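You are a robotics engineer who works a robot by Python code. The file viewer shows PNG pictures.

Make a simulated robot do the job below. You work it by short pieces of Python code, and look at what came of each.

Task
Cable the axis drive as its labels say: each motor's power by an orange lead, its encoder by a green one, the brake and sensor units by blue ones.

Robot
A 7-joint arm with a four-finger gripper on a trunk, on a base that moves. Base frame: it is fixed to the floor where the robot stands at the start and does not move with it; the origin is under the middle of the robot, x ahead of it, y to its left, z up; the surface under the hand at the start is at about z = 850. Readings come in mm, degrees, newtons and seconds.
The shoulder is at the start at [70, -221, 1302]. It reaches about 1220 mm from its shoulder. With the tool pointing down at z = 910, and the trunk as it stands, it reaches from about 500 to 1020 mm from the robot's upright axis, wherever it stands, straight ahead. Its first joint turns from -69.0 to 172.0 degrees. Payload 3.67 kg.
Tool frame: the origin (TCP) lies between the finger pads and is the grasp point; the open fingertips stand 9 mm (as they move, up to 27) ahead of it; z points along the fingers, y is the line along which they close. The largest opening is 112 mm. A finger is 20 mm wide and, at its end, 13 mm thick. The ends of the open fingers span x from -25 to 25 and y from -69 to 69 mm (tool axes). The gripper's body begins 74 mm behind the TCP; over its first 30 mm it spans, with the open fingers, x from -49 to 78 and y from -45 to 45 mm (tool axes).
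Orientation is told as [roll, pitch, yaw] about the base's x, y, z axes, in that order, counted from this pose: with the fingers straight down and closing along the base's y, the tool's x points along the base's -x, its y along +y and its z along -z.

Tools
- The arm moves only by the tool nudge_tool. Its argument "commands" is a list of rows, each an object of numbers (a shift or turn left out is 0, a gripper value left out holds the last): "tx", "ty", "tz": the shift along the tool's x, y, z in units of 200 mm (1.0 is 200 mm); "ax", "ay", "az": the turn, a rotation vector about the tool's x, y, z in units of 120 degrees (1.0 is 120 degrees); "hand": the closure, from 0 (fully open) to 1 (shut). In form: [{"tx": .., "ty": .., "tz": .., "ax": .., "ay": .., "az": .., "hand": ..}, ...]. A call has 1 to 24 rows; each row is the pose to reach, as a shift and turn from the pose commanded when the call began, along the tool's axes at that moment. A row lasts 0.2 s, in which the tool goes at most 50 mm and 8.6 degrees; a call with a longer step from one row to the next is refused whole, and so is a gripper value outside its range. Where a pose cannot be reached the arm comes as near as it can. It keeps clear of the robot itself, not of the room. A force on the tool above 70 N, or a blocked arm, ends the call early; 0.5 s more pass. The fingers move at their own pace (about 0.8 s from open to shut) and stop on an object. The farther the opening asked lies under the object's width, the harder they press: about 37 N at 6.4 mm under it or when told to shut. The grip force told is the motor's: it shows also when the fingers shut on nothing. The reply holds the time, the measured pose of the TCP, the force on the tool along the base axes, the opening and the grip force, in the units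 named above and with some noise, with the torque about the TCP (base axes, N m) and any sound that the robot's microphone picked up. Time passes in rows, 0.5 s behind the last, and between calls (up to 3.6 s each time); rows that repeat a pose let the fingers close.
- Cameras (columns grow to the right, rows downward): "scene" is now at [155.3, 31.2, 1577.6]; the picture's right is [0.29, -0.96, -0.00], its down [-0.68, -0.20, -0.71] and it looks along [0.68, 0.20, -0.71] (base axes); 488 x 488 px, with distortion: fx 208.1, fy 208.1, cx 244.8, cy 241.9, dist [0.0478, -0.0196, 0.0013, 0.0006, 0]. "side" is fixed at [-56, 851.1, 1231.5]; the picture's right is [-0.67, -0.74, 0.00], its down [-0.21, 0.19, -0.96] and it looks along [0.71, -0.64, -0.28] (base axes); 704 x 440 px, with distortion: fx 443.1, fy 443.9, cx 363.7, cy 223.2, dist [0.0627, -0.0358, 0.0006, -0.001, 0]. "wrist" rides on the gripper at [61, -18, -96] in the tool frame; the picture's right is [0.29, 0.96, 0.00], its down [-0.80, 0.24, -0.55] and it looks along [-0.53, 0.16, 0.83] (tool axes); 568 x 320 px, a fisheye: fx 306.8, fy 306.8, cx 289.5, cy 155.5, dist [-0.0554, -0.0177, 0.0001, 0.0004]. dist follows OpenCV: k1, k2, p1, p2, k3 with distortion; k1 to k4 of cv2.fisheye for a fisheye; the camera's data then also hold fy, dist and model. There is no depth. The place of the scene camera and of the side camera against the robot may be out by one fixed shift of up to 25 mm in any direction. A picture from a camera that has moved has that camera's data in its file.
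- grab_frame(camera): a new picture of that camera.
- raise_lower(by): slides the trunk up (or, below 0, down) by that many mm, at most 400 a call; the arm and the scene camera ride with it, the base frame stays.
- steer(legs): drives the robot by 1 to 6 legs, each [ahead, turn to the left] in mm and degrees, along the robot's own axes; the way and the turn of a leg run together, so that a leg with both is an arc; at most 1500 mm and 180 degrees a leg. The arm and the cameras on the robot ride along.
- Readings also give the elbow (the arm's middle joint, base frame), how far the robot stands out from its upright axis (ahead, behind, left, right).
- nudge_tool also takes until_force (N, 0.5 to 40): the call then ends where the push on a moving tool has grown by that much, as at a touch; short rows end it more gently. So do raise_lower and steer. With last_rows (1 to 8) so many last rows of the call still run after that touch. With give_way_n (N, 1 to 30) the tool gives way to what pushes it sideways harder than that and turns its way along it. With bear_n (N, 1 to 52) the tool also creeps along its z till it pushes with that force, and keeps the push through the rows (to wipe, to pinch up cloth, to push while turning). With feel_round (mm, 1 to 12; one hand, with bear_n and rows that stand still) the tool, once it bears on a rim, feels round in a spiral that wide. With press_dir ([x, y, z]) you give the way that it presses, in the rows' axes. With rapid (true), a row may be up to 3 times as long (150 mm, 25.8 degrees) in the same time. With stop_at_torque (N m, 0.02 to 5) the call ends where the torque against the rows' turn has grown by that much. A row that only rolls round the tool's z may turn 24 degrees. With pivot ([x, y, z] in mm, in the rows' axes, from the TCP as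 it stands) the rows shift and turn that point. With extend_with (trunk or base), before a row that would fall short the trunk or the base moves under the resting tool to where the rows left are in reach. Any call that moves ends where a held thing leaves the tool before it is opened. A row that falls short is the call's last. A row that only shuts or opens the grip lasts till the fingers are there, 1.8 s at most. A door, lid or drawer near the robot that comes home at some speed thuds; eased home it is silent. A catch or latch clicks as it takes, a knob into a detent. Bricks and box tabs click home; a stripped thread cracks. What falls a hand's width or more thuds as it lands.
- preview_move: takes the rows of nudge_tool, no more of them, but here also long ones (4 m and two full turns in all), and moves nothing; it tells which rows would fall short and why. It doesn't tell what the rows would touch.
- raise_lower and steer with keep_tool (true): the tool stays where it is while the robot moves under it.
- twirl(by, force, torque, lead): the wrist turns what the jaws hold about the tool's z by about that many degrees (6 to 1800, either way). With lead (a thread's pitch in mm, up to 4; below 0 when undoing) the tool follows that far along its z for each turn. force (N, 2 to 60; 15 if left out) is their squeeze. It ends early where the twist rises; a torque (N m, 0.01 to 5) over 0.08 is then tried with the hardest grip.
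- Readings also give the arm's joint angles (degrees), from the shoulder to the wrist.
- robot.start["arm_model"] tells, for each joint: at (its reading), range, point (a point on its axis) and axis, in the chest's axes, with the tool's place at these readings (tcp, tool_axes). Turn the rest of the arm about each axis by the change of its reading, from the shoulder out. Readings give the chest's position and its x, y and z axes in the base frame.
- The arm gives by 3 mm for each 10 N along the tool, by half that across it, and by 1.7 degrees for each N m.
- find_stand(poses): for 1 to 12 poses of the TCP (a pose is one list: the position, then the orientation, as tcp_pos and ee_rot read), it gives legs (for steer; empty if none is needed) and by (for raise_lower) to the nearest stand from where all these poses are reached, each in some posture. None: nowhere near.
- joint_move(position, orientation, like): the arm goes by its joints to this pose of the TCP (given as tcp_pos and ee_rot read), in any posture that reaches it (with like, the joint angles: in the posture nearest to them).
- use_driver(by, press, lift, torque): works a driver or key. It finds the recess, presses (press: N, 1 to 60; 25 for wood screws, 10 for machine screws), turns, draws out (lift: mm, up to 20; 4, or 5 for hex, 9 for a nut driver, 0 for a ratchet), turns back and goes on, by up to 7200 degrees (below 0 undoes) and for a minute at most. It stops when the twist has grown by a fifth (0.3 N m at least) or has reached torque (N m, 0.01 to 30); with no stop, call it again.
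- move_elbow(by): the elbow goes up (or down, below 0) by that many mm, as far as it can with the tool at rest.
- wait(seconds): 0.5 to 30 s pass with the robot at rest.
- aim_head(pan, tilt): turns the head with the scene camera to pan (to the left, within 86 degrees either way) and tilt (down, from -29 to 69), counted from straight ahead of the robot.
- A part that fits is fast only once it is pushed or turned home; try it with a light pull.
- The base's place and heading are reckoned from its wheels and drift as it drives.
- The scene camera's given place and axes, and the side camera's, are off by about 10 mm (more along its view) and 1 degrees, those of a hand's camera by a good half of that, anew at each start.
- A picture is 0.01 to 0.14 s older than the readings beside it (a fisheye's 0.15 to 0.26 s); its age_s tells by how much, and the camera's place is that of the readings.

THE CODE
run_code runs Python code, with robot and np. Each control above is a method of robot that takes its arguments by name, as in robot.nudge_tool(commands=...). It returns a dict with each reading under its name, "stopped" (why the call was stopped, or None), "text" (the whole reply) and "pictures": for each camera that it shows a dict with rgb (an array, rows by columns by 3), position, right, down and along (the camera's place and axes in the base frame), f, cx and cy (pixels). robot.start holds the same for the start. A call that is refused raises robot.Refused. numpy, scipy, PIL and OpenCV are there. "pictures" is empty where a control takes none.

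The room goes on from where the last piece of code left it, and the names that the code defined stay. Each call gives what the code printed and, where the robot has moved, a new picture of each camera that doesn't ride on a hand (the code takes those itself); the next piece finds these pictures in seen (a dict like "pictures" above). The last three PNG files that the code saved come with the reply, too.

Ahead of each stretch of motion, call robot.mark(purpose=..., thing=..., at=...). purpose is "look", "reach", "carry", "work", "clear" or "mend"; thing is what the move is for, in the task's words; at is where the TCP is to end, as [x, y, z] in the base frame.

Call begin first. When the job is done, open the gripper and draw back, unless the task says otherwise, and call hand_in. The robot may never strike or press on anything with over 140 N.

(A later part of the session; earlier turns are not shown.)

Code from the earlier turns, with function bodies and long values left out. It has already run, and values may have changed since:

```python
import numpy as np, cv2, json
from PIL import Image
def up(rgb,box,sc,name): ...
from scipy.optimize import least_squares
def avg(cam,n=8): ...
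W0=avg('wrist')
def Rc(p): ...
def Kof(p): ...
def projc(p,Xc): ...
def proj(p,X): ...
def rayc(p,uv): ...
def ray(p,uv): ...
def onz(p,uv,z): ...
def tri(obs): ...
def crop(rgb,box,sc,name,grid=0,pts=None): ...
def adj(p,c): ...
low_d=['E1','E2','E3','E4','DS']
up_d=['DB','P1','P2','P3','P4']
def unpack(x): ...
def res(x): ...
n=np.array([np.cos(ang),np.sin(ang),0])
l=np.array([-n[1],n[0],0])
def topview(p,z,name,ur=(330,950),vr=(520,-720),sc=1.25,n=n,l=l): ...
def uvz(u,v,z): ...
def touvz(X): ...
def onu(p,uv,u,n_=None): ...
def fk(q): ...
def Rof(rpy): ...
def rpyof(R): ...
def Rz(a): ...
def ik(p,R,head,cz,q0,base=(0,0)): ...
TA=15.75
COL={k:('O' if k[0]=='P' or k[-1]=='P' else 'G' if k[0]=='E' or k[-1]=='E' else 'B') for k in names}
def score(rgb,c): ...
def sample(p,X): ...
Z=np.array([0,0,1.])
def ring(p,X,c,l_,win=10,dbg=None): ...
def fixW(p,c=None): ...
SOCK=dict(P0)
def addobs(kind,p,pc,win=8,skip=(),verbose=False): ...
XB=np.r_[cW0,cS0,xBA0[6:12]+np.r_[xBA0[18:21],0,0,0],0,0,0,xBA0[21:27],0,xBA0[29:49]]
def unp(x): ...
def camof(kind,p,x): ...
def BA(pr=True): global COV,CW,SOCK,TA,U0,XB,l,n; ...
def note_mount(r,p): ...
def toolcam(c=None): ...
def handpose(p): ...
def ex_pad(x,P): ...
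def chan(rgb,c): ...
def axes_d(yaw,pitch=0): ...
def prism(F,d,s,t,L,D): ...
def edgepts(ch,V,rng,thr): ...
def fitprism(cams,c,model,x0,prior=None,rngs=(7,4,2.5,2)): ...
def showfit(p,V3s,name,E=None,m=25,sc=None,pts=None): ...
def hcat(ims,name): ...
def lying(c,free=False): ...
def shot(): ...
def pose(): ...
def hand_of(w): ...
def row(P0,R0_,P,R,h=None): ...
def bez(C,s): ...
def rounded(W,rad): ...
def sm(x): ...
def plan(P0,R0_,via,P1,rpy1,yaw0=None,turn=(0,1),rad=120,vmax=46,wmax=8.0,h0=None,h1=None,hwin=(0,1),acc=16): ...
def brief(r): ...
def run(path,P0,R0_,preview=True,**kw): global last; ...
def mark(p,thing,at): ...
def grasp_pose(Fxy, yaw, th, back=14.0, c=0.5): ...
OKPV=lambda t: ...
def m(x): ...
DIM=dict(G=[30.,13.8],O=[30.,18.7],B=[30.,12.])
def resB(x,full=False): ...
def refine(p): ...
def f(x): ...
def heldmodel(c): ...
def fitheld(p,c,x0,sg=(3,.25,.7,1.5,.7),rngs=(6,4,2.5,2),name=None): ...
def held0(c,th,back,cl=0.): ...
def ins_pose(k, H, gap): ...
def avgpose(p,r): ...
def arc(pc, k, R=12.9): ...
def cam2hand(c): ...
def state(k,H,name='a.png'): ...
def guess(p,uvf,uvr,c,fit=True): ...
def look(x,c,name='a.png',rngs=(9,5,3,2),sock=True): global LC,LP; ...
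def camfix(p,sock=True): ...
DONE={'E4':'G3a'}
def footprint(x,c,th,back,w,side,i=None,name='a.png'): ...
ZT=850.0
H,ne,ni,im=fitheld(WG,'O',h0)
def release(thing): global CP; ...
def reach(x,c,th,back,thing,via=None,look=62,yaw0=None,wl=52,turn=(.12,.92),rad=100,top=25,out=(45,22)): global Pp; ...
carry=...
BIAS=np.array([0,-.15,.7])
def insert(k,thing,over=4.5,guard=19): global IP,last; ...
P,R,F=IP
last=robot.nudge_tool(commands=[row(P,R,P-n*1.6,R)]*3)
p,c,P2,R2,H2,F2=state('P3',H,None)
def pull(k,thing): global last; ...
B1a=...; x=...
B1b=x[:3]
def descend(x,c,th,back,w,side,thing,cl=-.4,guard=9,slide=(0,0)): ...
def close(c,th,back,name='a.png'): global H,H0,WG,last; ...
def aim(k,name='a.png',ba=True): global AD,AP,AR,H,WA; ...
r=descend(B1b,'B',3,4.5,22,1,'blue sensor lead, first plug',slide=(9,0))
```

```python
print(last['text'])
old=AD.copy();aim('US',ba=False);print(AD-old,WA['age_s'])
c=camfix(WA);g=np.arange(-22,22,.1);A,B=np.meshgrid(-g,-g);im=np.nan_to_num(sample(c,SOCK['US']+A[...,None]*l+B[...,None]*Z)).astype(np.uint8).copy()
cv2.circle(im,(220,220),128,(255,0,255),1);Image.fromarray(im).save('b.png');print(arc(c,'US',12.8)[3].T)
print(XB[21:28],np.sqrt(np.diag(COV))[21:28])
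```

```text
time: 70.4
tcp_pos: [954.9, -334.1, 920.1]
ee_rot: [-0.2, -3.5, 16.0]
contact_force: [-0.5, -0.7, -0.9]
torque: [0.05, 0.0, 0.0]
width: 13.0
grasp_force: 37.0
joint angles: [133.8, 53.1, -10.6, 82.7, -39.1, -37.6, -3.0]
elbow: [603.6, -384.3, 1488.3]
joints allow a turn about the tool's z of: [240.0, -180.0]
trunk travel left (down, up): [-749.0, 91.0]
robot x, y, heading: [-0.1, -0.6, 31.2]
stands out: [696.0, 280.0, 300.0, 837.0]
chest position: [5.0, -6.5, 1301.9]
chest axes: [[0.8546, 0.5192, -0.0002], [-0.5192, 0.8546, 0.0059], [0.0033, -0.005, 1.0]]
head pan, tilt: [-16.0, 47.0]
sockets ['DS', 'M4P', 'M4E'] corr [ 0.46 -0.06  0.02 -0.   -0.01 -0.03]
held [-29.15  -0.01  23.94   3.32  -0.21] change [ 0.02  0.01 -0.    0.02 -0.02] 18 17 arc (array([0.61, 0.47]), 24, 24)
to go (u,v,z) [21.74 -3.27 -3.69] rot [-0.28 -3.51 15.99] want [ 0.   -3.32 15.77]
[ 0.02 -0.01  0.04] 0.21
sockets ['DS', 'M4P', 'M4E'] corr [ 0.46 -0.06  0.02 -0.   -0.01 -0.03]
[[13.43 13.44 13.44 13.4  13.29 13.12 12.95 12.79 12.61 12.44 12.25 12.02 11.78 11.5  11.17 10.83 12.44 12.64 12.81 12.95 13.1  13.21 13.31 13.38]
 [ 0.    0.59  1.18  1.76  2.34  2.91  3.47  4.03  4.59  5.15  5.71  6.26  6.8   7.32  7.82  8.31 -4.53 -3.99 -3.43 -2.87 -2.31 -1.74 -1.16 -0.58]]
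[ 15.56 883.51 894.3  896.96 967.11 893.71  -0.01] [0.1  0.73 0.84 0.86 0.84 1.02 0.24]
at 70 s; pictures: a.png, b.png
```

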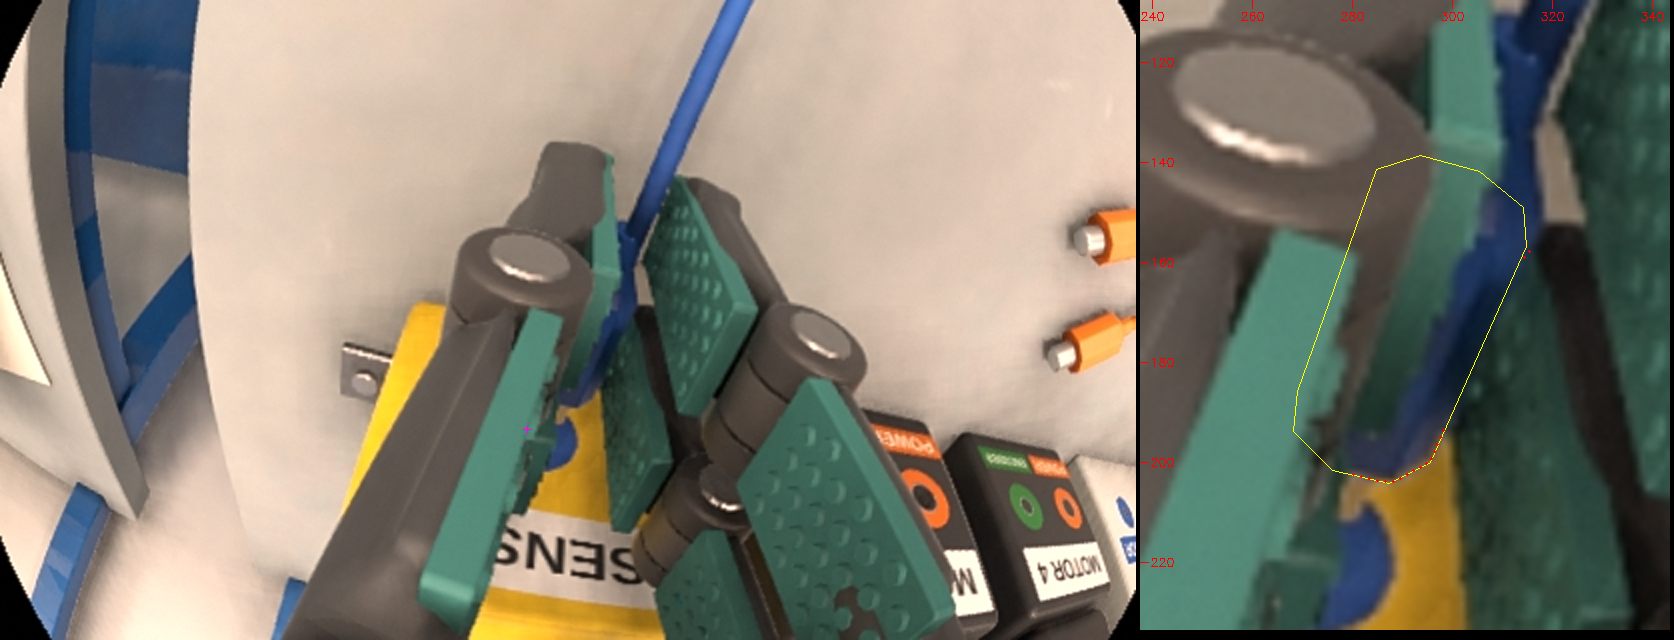

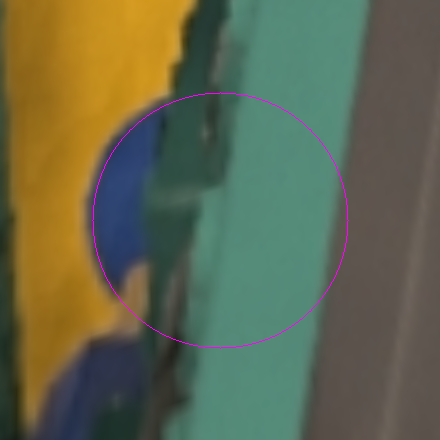

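```python
def creep(k,thing,gap=15.5):
    global last
    D=AD+uvz(*BIAS);s=D@n-gap;lat=D-n*(D@n)
    mark('work',thing,AP+D)
    last=robot.nudge_tool(commands=[row(AP,AR,AP+(n*s+lat)*f,AR) for f in (.3,.7,1)],until_force=6);brief(last);print(last['chest position'])
creep('US','blue plug into the SENSOR unit');aim('US',ba=False)
```

```text
t 72.1 stop None uvz [ 836.84 -582.7   917.5 ] rot [-0.1, -3.5, 16.0] F(uvz) [ 0.31  0.74 -0.7 ] T [0.01, 0.01, 0.0] w 13.0 g 37.1 q [132.8, 53.1, -9.7, 81.6, -38.8, -38.0, -3.4] chest 1302.3
   >> joints allow a turn about the tool's z of: [240.0, -180.0]
[7.2, -9.0, 1302.3]
sockets ['M4P', 'M4E', 'M2P'] corr [ 1.   -0.26 -0.46 -0.05 -0.01 -0.05]
held [-28.53   0.08  23.83   3.66  -0.42] change [ 0.63  0.09 -0.11  0.34 -0.21] 12 11 arc None
to go (u,v,z) [15.74  0.35 -1.79] rot [-0.11 -3.54 15.96] want [ 0.   -3.66 15.98]
at 72 s; pictures: scene, side, a.png
```

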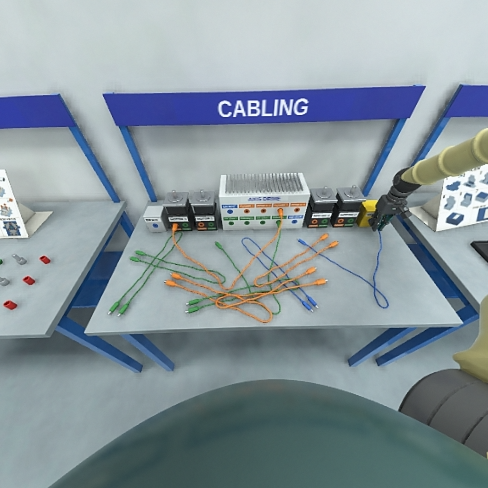

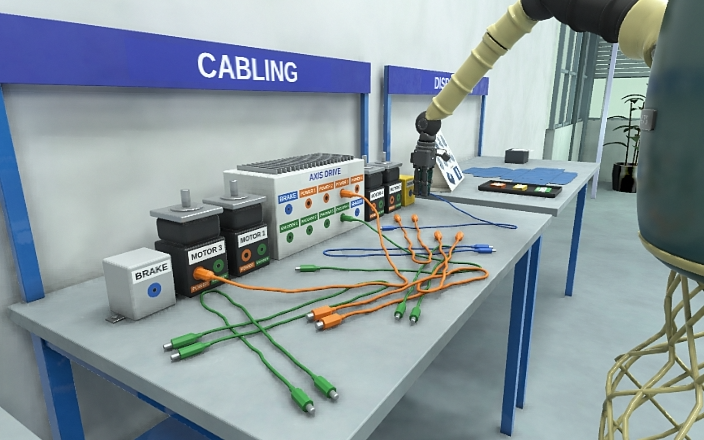

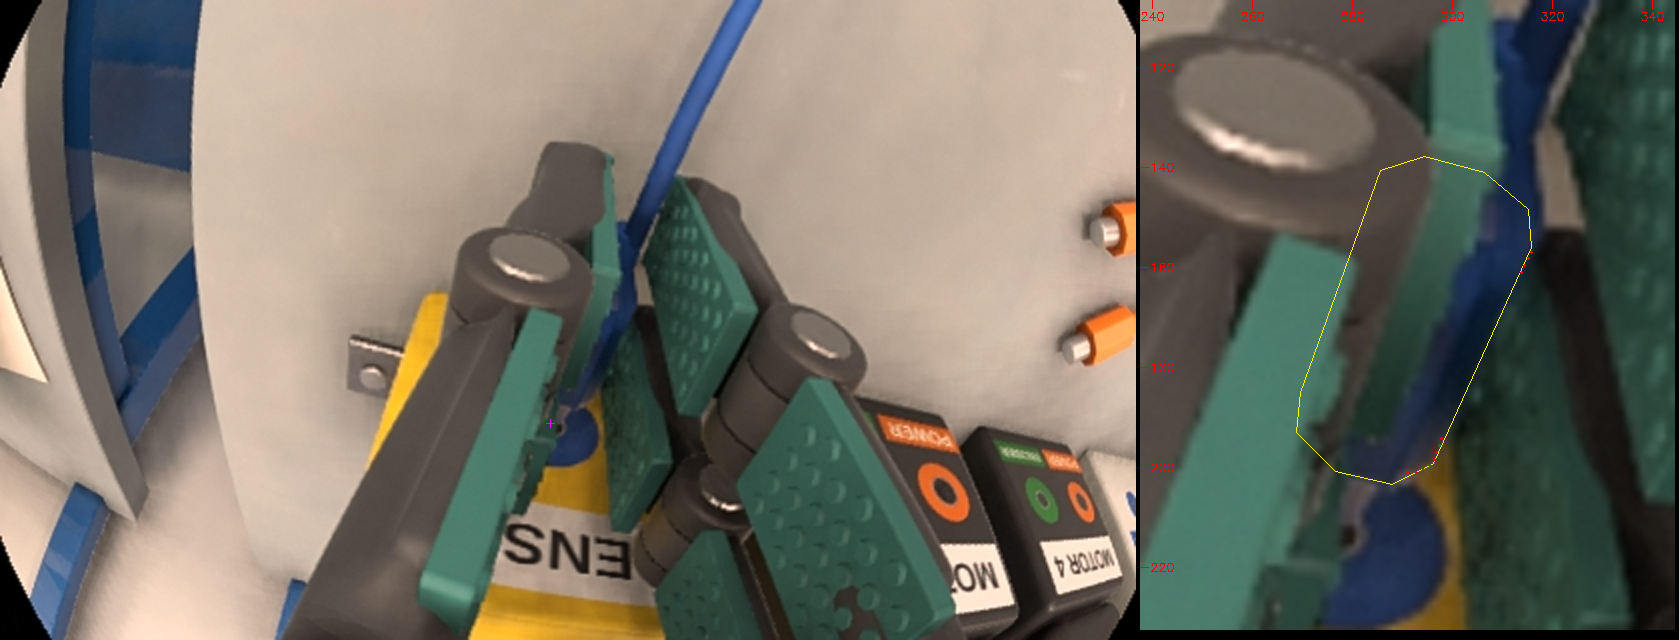

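```python
def arc(pc,k,R=12.9):
    X=SOCK[k];c=COL[k];th=np.linspace(0,2*np.pi,144,endpoint=False);rs=np.arange(8.5,18,.2);pts=[]
    A=np.outer(np.cos(th),rs);B=np.outer(np.sin(th),rs);P=sample(pc,X+A[...,None]*l+B[...,None]*Z);ch=chan(np.nan_to_num(P),c)
    for i in range(len(th)):
        a=ch[i];hi=a[2:7].mean();lo=a[-9:-4].mean();out=P[i,-9:-4].mean(0)
        if np.isnan(P[i]).any() or hi<dict(G=28,O=90,B=18)[c] or hi-lo<dict(G=22,O=60,B=25)[c]: continue
        if out[1]-out[0]>10 and out[2]>out[0]: continue
        j=np.where((a[:-1]>=(hi+lo)/2)&(a[1:]<(hi+lo)/2))[0]
        if len(j)!=1: continue
        j=j[0];r_=rs[j]+.2*(a[j]-(hi+lo)/2)/(a[j]-a[j+1]);pts.append([r_*np.cos(th[i]),r_*np.sin(th[i])])
    if len(pts)<15: return None
    pts=np.array(pts);o=least_squares(lambda x:np.r_[np.hypot(*(pts-x).T)-R,x*.05],[0,0.],loss='cauchy',f_scale=.2)
    return o.x,int((abs(o.fun[:-2])<.35).sum()),len(pts),pts
H=np.array([-29.15,-0.02,23.94,3.2,-0.1])
c=camfix(WA);a=arc(c,'US',12.8);print(a[:3])
AP,AR=cam2hand(c);F=AP+AR@H[:3];AD=SOCK['US']+a[0][0]*l+a[0][1]*Z-F;print(touvz(AD))
g=np.arange(-22,22,.1);A,B=np.meshgrid(-g,-g);im=np.clip(np.nan_to_num(sample(c,SOCK['US']+A[...,None]*l+B[...,None]*Z))*1.5,0,255).astype(np.uint8).copy()
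cv2.circle(im,(int(220-10*a[0][0]),int(220-10*a[0][1])),128,(255,0,255),1);Image.fromarray(im).save('b.png')
```

```text
sockets ['M4P', 'M4E', 'M2P'] corr [ 1.   -0.26 -0.46 -0.05 -0.01 -0.05]
(array([-0.51,  0.82]), 35, 37)
[[15.11 -0.06 -0.9 ]]
at 72 s; pictures: b.png
```

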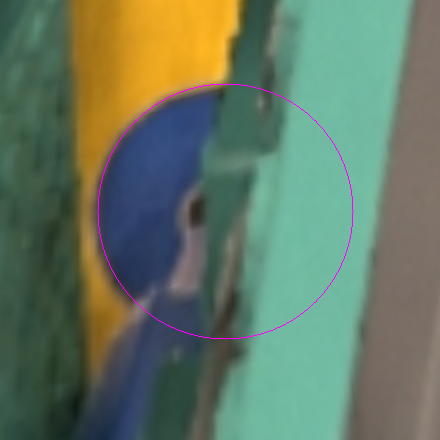

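```python
def insert(k,thing,over=4.5,guard=19):
    global last,IP
    D=AD+uvz(*BIAS);gap=D@n;lat=D-n*gap;s0=max(1.5,min(7,gap-13.5))
    st=([3.,7.] if s0>=7 else [])+list(np.arange(10. if s0>=7 else 1.8,gap+over-1,1.8))+[gap+over]
    rows=[row(AP,AR,AP+n*s+lat*min(1,s/s0),AR) for s in st]
    mark('work',thing,AP+D)
    last=robot.nudge_tool(commands=rows,until_force=guard);brief(last)
    p,c,P,R,H2,F=state(k,H);IP=(P,R,F);return 'snap' in last['text'] or 'click' in last['text']
def state(k,H,name='a.png'):
    p=shot();c=camfix(p);P,R=cam2hand(c)
    try: H2,ne,ni,im=fitheld(p,COL[k],H,rngs=(4,2.5,2))
    except Exception as e: H2,ne,ni,im=H,0,0,crop(p['rgb'],(235,120,345,245),5,None)
    F=P+R@H[:3];print('held',H2,ne,ni,'front-socket',touvz(F-SOCK[k])[0],'rot',rpyof(R),'chest',last['chest position'])
    if name: hcat([crop(p['rgb'],(0,0,568,320),2,None),im],name)
    return p,c,P,R,H2,F
AD=AD-Z*.3
if insert('US','blue plug into the SENSOR unit'): print(pull('US','blue plug in the SENSOR unit'))
```

```text
t 74.8 stop None uvz [ 849.94 -584.48  916.8 ] rot [0.0, -3.0, 16.0] F(uvz) [-13.17   0.04   3.2 ] T [0.01, 0.07, 0.02] w 13.0 g 37.0 q [129.3, 53.9, -6.4, 77.3, -37.4, -40.6, -5.6] chest 1301.8
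   >> joints allow a turn about the tool's z of: [230.0, -180.0]
sockets ['M4P', 'M4E', 'M2P'] corr [-0.14  0.09  0.14  0.01  0.    0.02]
held [-29.77   0.11  23.63   3.82  -0.53] 2 2 front-socket [-3.41 -0.27  1.36] rot [-0.   -3.06 16.02] chest [-0.0, -1.3, 1301.8]
at 75 s; pictures: scene, side, a.png
```

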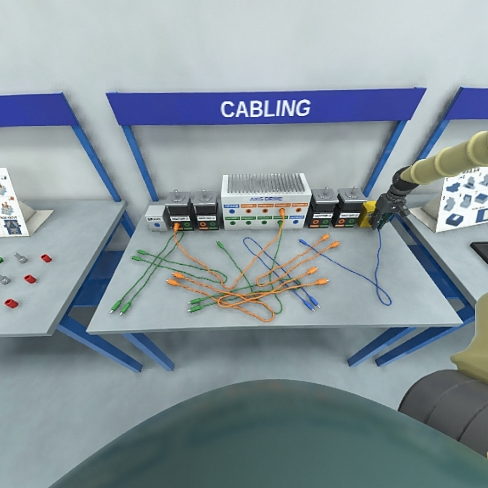

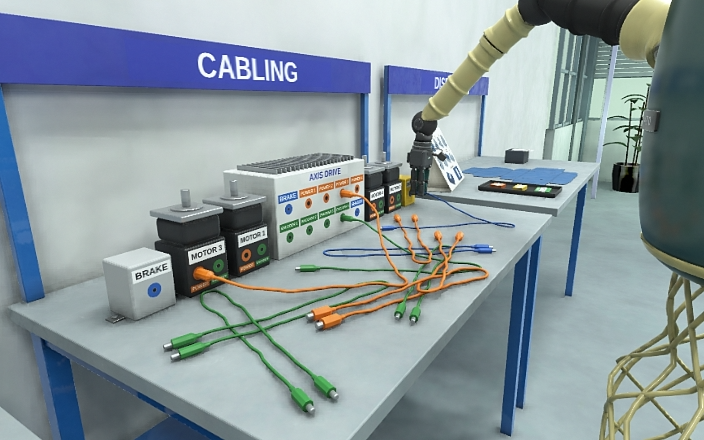

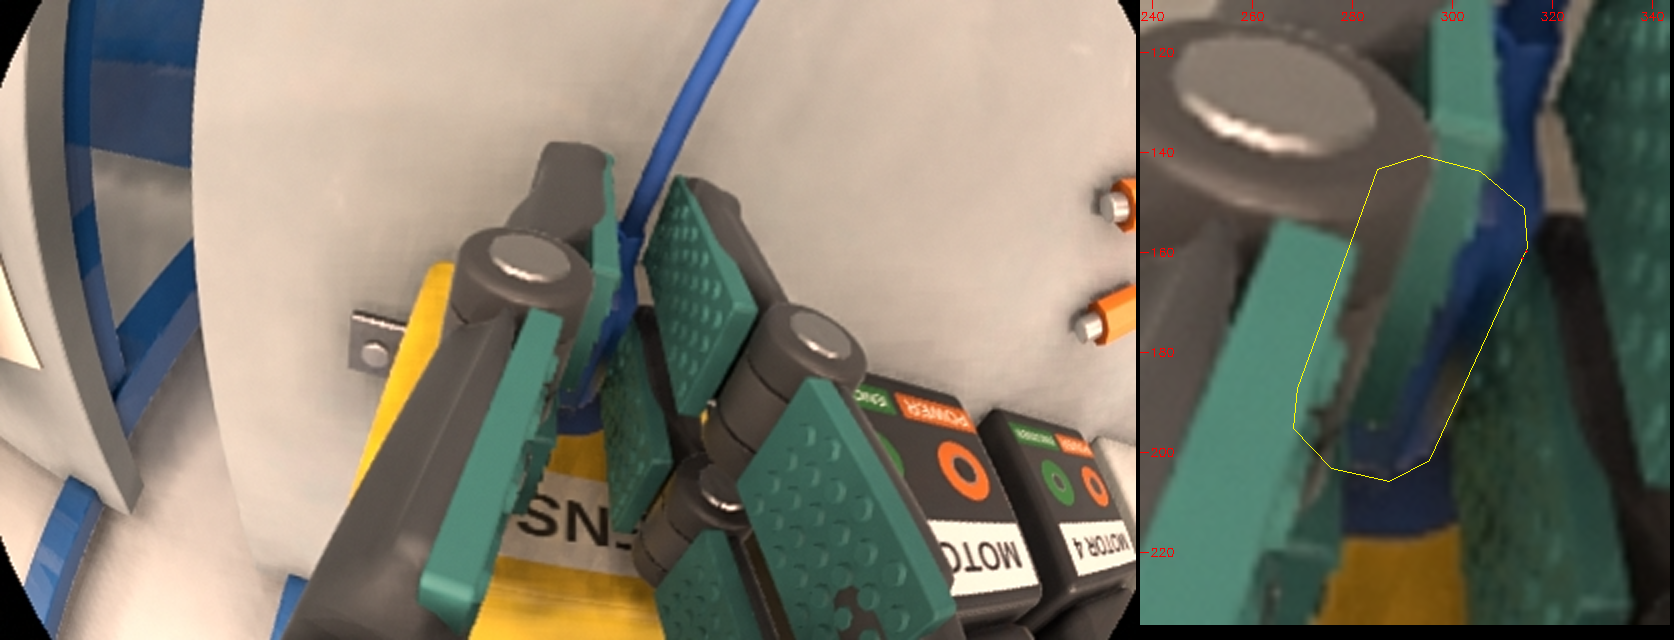

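```python
def more(k,thing,s=3.6,guard=10):
    global last,IP
    P,R,F=IP;mark('work',thing,P+n*2)
    last=robot.nudge_tool(commands=[row(P,R,P+n*a,R) for a in np.linspace(0,s,4)[1:]],until_force=guard);brief(last)
    p,c,P,R,H2,F=state(k,H);IP=(P,R,F);return 'snap' in last['text'] or 'click' in last['text']
if more('US','blue plug into the SENSOR unit'): print(pull('US','blue plug in the SENSOR unit'))
```

```text
t 75.7 stop None uvz [ 852.6  -583.88  918.  ] rot [0.0, -3.0, 16.0] F(uvz) [-17.85   1.13   3.2 ] T [-0.01, 0.17, 0.0] w 13.0 g 37.1 q [128.7, 53.8, -5.9, 76.6, -37.1, -41.1, -5.8] chest 1301.9
   >> joints allow a turn about the tool's z of: [230.0, -180.0]
   >> heard: snap
sockets ['M2P'] corr [ 0.3  -0.19 -0.21 -0.02 -0.01 -0.02]
held [-29.62   0.08  23.69   3.71  -0.45] 2 2 front-socket [-0.7  -0.45  1.83] rot [-0.02 -2.96 16.04] chest [-1.1, 0.1, 1301.9]
t 76.9 stop None uvz [ 852.16 -583.23  917.7 ] rot [0.0, -3.9, 16.1] F(uvz) [ 4.78 -1.85 -0.3 ] T [0.0, -0.16, -0.11] w 13.0 g 36.9 q [130.3, 53.6, -7.3, 78.4, -37.6, -39.2, -5.0] chest 1302.6
   >> mean force: [1.82, -0.05, 0.62]
   >> joints allow a turn about the tool's z of: [240.0, -180.0]
mean force uvz [ 1.74 -0.54  0.62]
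sockets ['M4P', 'M4E', 'M2P'] corr [ 0.21 -0.02 -0.15 -0.02 -0.01 -0.02]
held [-29.7    0.1   23.66   3.77  -0.49] 2 2 front-socket [-0.53 -0.9   1.36] rot [-0.02 -3.84 16.11] chest [3.3, -3.3, 1302.6]
True
at 77 s; pictures: scene, side, a.png
```

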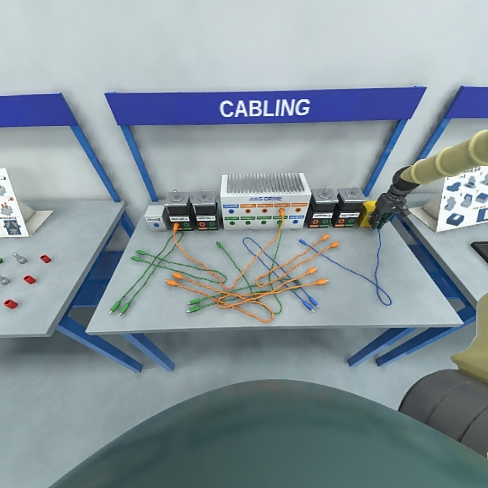

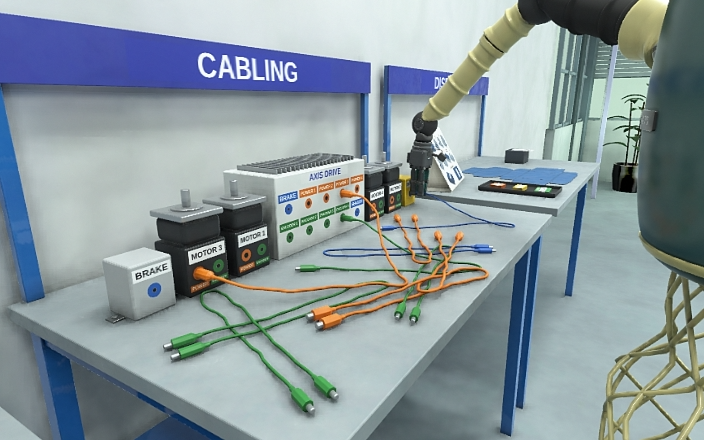

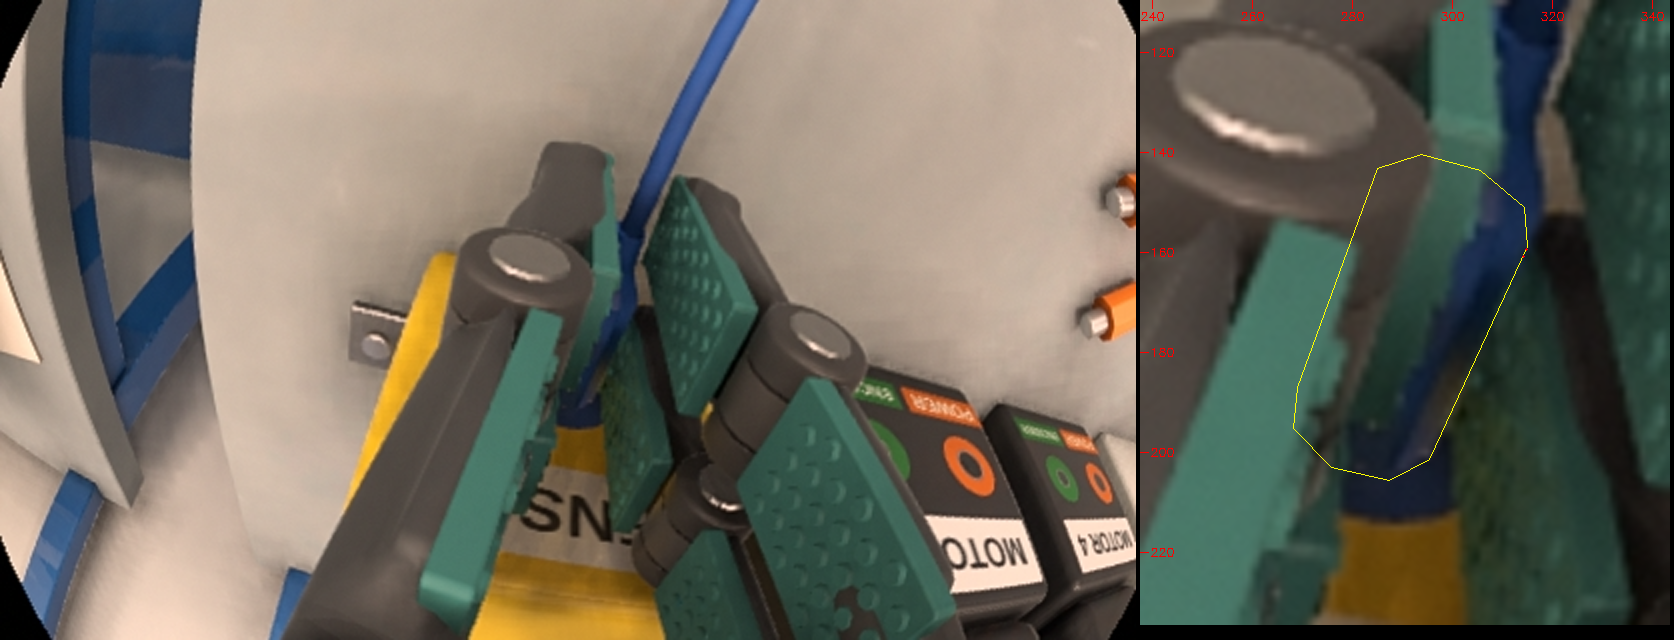

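```python
DONE['US']='B1b'
release('blue plug in the SENSOR unit')
reach(B1a,'B',7,12,'blue sensor lead, second plug',out=(60,30),top=30)
B1a,i=look(B1a,'B');footprint(B1a,'B',7,12,22,0);print(last['chest position'])
```

```text
t 79.8 stop None uvz [ 845.08 -585.52  940.  ] rot [-0.1, -3.5, 16.1] F(uvz) [-0.09  0.44  0.2 ] T [0.0, 0.01, 0.01] w 24.1 g 0.0 q [133.8, 53.3, -9.6, 79.6, -37.5, -40.7, -5.3] chest 1301.7
   >> joints allow a turn about the tool's z of: [240.0, -180.0]
t 82.4 stop None uvz [ 774.44 -269.68  943.4 ] rot [0.1, -7.0, 55.1] F(uvz) [-0.42 -0.4   0.  ] T [-0.01, 0.01, -0.04] w 51.9 g 0.1 q [134.8, 37.1, -2.0, 108.0, -50.2, -23.5, -7.2] chest 1299.2
   >> joints allow a turn about the tool's z of: [280.0, -180.0]
sockets ['E3', 'M4P', 'M4E'] corr [ 0.26 -1.78 -0.94 -0.08  0.01 -0.05]
plug [ 803.71 -244.44] 40.2 moved [-0.54 -0.42  0.28] 82 75
[-0.0, 0.3, 1299.2]
at 82 s; pictures: scene, side, a.png
```

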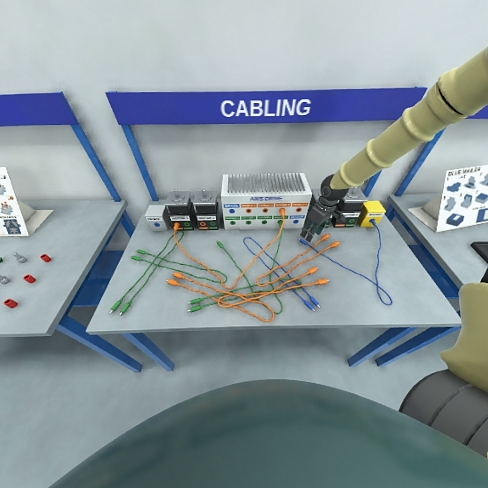

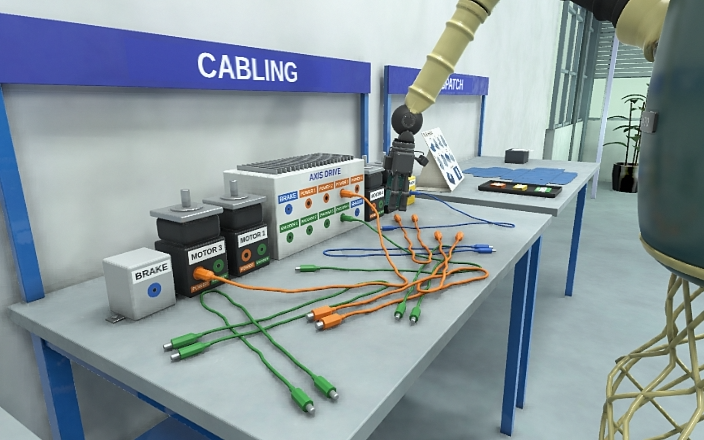

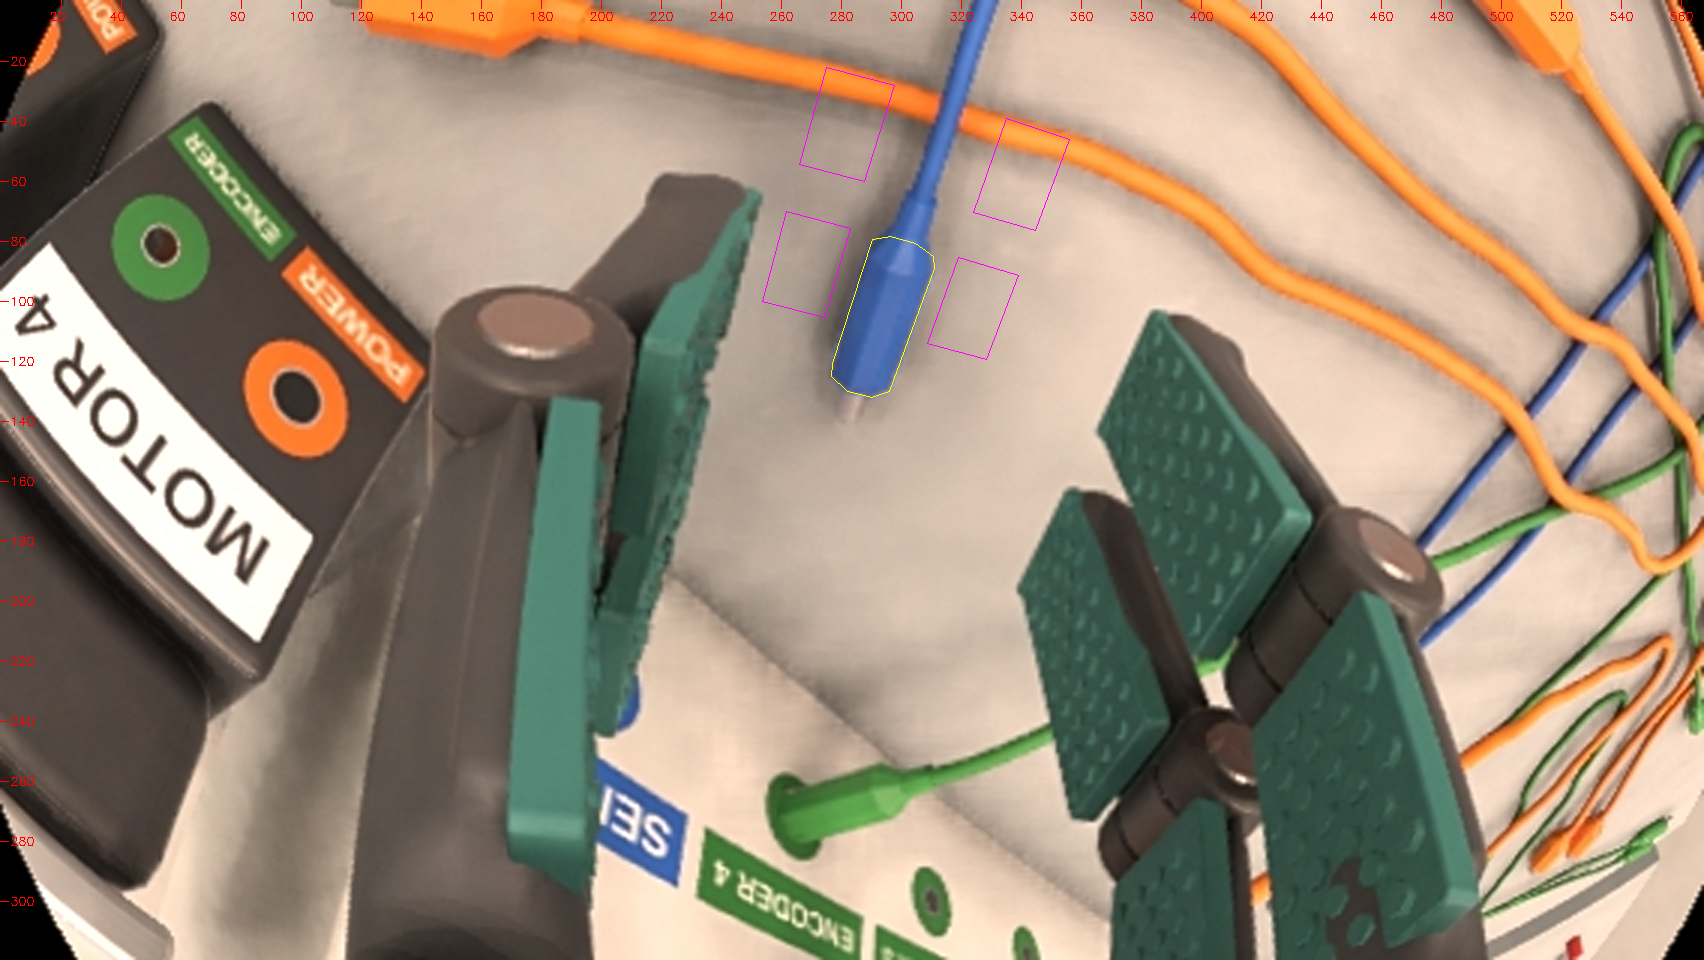

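```python
r=descend(B1a,'B',7,12,22,0,'blue sensor lead, second plug',slide=(11,0),cl=-.7)
if not r['stopped'] and close('B',7,12,'b.png'):
    carry('DS','blue lead to SENSOR on the drive',lift=(0,0,45),app=(22,3),turn=(.15,.9),rad=30)
    aim('DS')
```

```text
t 86.2 stop None uvz [ 771.81 -269.05  881.3 ] rot [0.2, -7.1, 56.1] F(uvz) [0.83 1.12 2.5 ] T [-0.01, 0.01, 0.0] w 22.3 g 0.0 q [127.4, 36.1, -1.2, 105.9, -50.7, -18.1, -7.4] chest 1299.3
   >> joints allow a turn about the tool's z of: [280.0, -180.0]
z err 1.7575018598990937
t 87.0 stop None uvz [ 772.02 -269.42  879.9 ] rot [-0.3, -7.3, 56.0] F(uvz) [-0.5   0.45  0.3 ] T [0.0, 0.0, -0.01] w 13.1 g 34.1 q [127.4, 35.3, -1.8, 106.1, -50.8, -17.2, -6.8] chest 1300.5
   >> mean force: [0.15, 0.23, 0.63]
   >> joints allow a turn about the tool's z of: [280.0, -180.0]
held [-36.8   -0.07  28.69   7.15  -0.06] expected [-36.94   0.    28.61   7.     0.  ] 20 20
t 89.2 stop None uvz [ 818.36 -231.26  922.  ] rot [-0.1, -6.7, 15.8] F(uvz) [-0.34 -0.84 -0.1 ] T [-0.02, -0.03, 0.03] w 13.1 g 34.7 q [127.8, 23.1, -4.5, 102.4, -32.2, -18.4, 23.8] chest 1300.9
   >> joints allow a turn about the tool's z of: [230.0, -220.0]
sockets ['M4P', 'M4E'] corr [ 0.13  0.23  0.05  0.01 -0.01  0.01]
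held [-36.78  -0.06  28.7    6.98   0.02] change [ 0.03  0.01  0.   -0.17  0.07] 20 20 arc (array([0.4 , 0.39]), 39, 41)
to go (u,v,z) [25.39 -0.32 -0.91] rot [-0.11 -6.7  15.82] want [ 0.   -6.98 15.53]
at 89 s; pictures: scene, side, b.png, a.png
```

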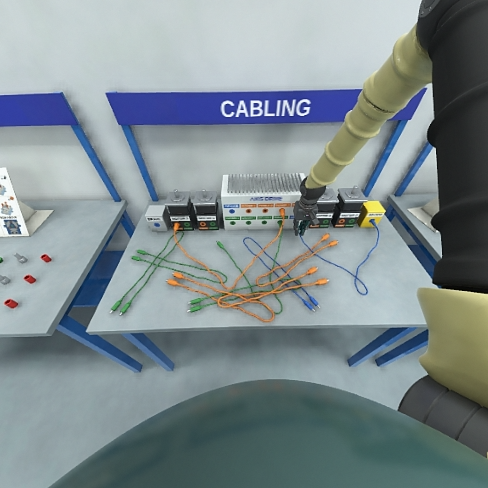

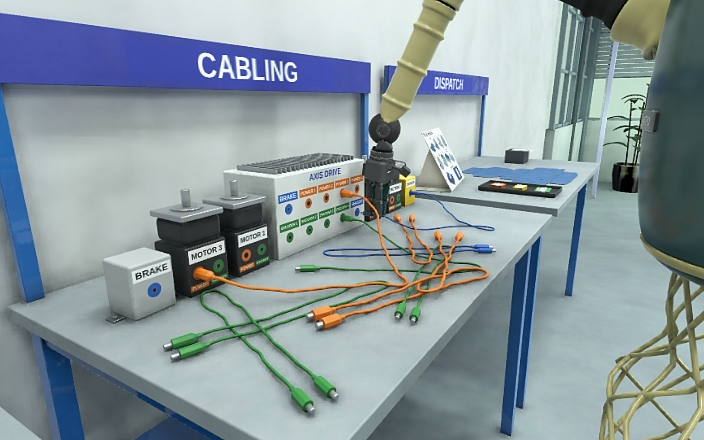

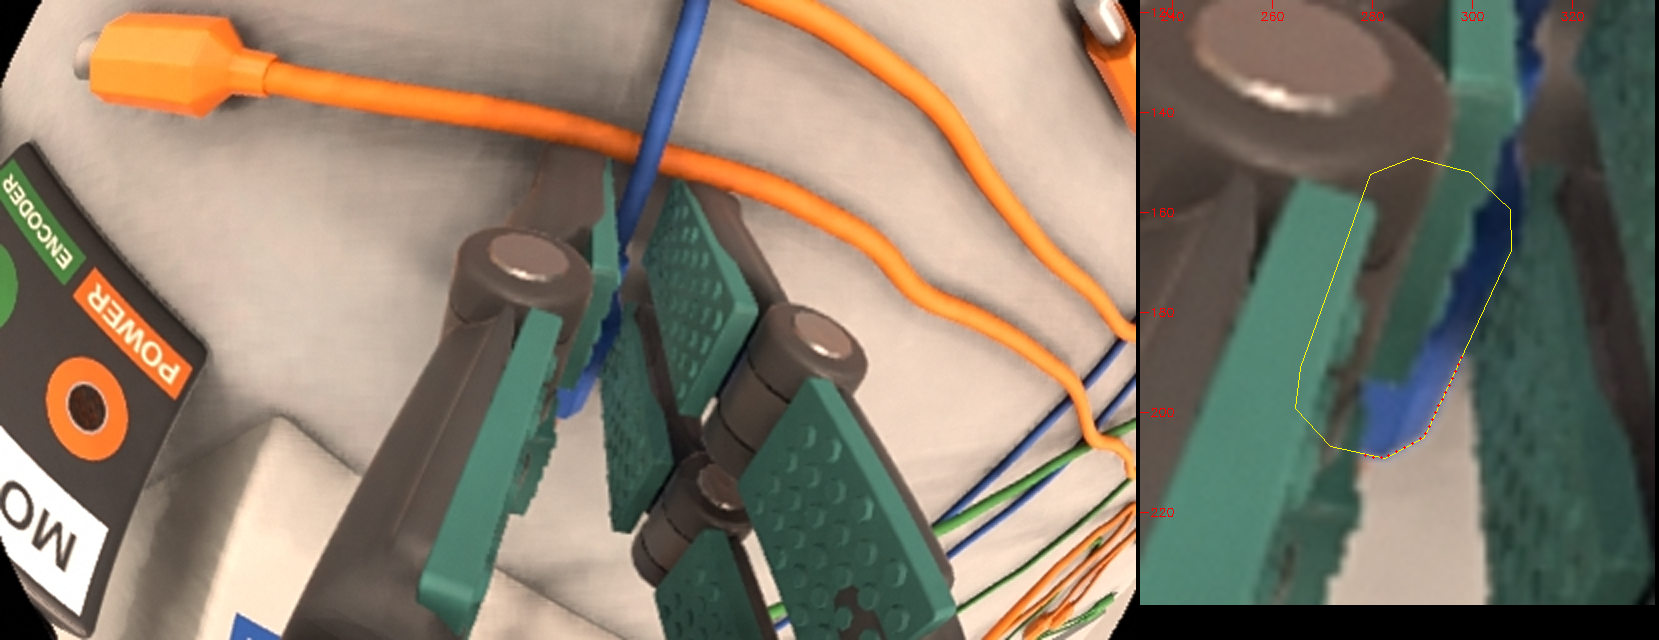

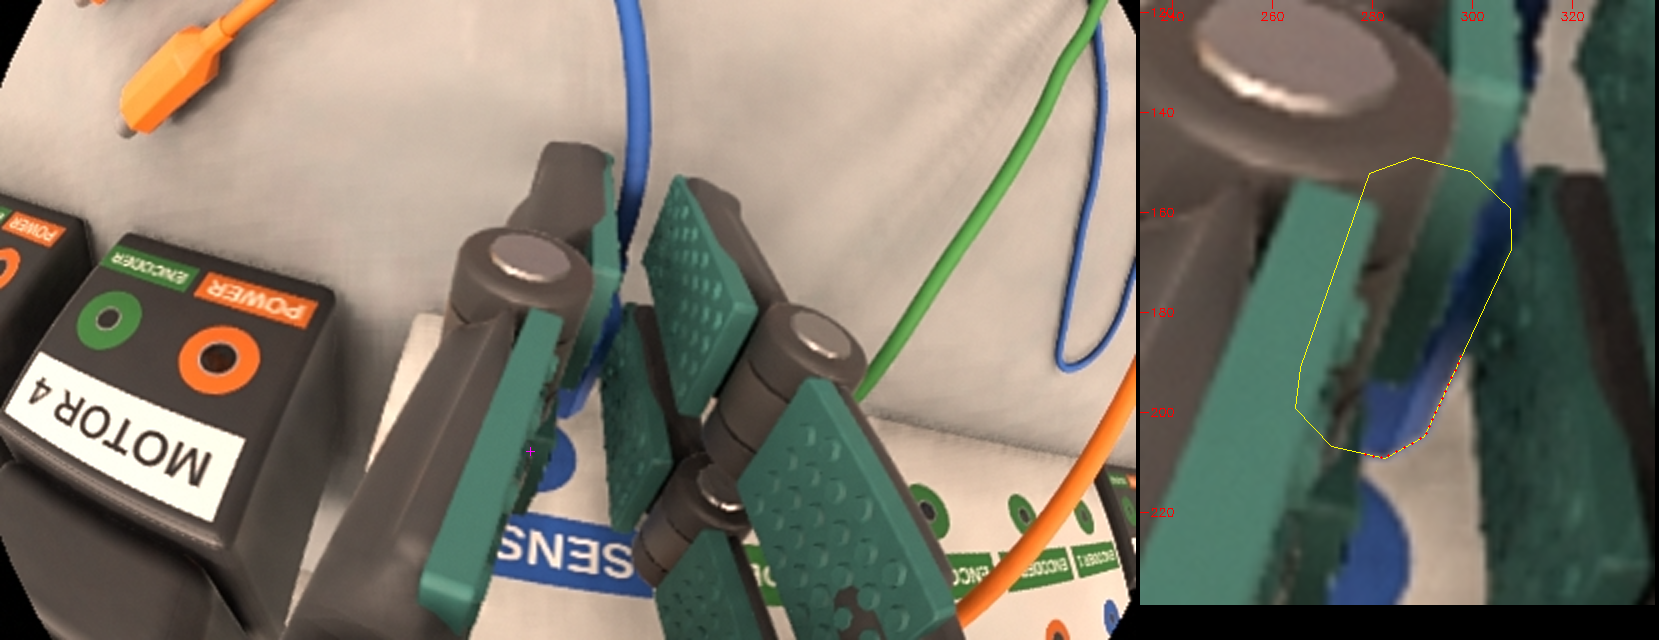

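```python
def plug(k,thing,over=5.5):
    ok=insert(k,thing,over=over)
    if not ok and not last['stopped'] and -5<(IP[2]-SOCK[k])@n: ok=more(k,thing)
    if ok: ok=pull(k,thing)
    print('HOME' if ok else 'NOT HOME');return ok
plug('DS','blue plug into SENSOR on the drive')
S=seen['scene']
```

```text
t 93.0 stop stopped in row 15: the force on the tool changed by as much as was asked; the commanded pose now lies on the row's line, as far along as the tool got uvz [ 842.88 -230.42  922.7 ] rot [-0.3, -6.5, 15.7] F(uvz) [-4.45 -0.32  1.  ] T [-0.04, 0.03, -0.04] w 13.1 g 35.0 q [126.3, 23.9, -3.0, 98.4, -31.4, -21.4, 22.5] chest 1300.8
   >> joints allow a turn about the tool's z of: [230.0, -220.0]
   >> heard: snap
   >> stopped in row 15: the force on the tool changed by as much as was asked; the commanded pose now lies on the row's line, as far along as the tool got
sockets ['P1', 'E2', 'E3', 'M4P', 'M4E'] corr [-0.23  0.19  0.15  0.02  0.    0.04]
held [-36.78  -0.06  28.7    6.98   0.02] 0 0 front-socket [-0.72  0.07  0.87] rot [-0.3  -6.5  15.73] chest [-0.3, -0.0, 1300.8]
t 93.8 stop None uvz [ 842.69 -230.37  922.3 ] rot [-0.3, -6.9, 15.8] F(uvz) [ 5.59 -1.56 -0.1 ] T [0.01, -0.16, -0.04] w 13.1 g 34.6 q [126.5, 23.6, -3.3, 98.9, -31.4, -20.6, 22.8] chest 1301.5
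   >> mean force: [5.85, -0.27, 0.21]
   >> joints allow a turn about the tool's z of: [230.0, -220.0]
mean force uvz [ 5.56 -1.83  0.21]
sockets ['P1', 'E2', 'E3', 'M4P', 'M4E'] corr [ 0.17 -0.15 -0.07  0.    0.   -0.03]
held [-36.68  -0.08  28.74   6.97   0.03] 3 3 front-socket [-0.62 -0.13  0.75] rot [-0.26 -6.91 15.7 ] chest [2.2, -0.9, 1301.5]
HOME
at 94 s; pictures: scene, side, a.png
```

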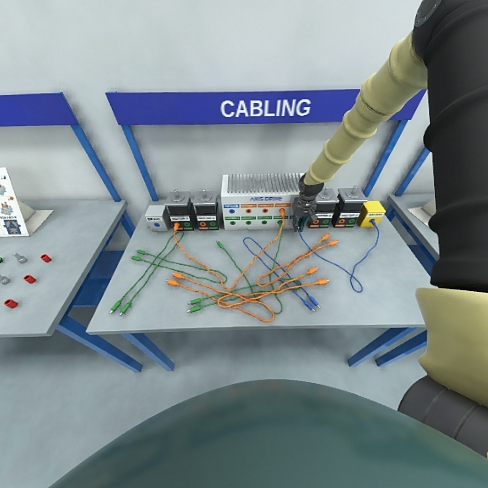

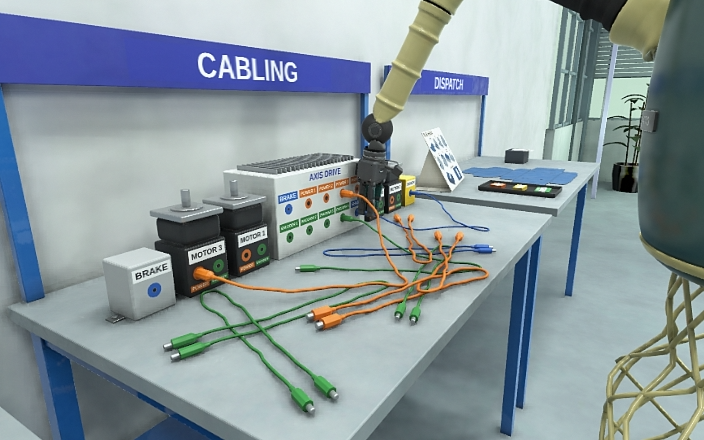

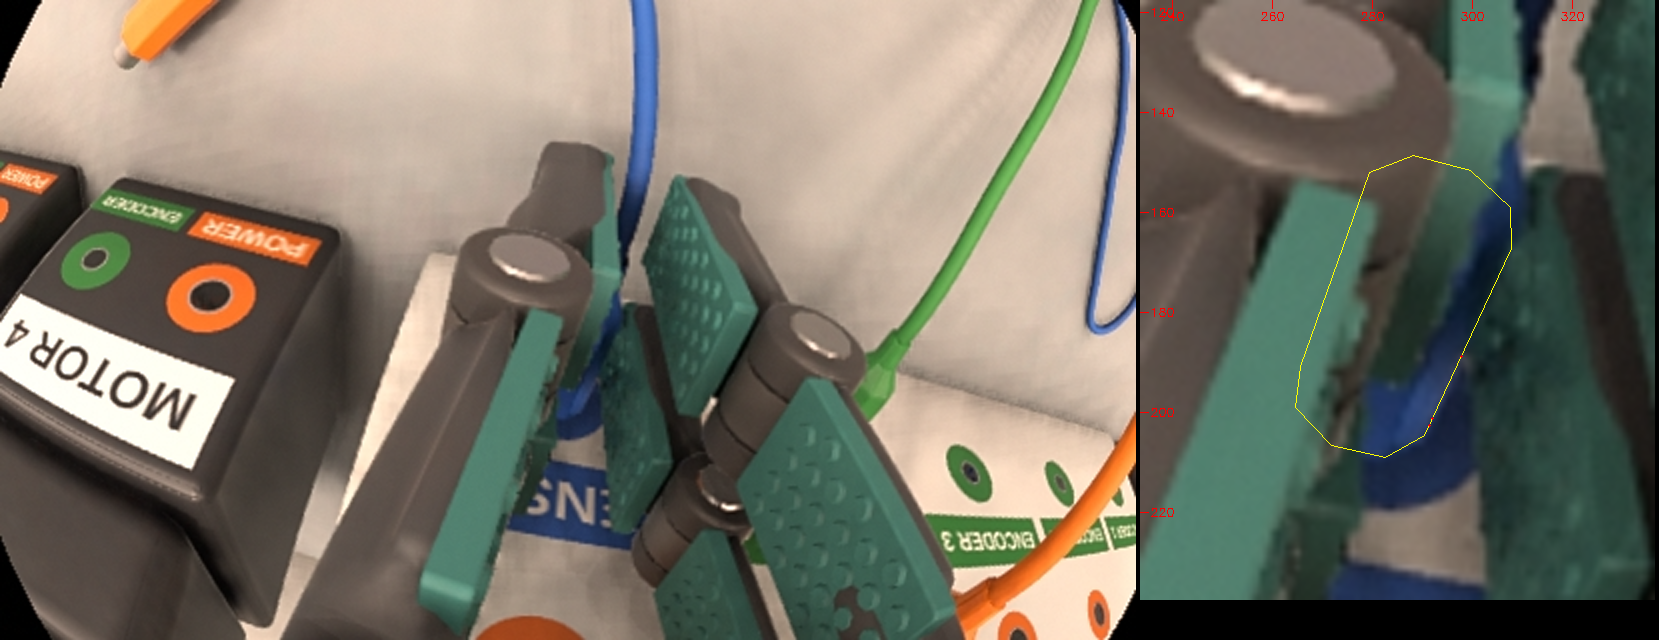

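```python
DONE['DS']='B1a'
def top(name='a.png',nn=3,ur=(400,930),vr=(560,-700),sc=1.3):
    global ST
    p=avg('scene',nn);ST=fixW(p,XB[6:12]);return topview(ST,ZT+7,name,ur=ur,vr=vr,sc=sc,n=n,l=l)
top()
def plug_at(u,v,a):
    X=uvz(u,v,0);return np.array([X[0],X[1],a+TA])
```

```text
at 94 s; pictures: a.png
```

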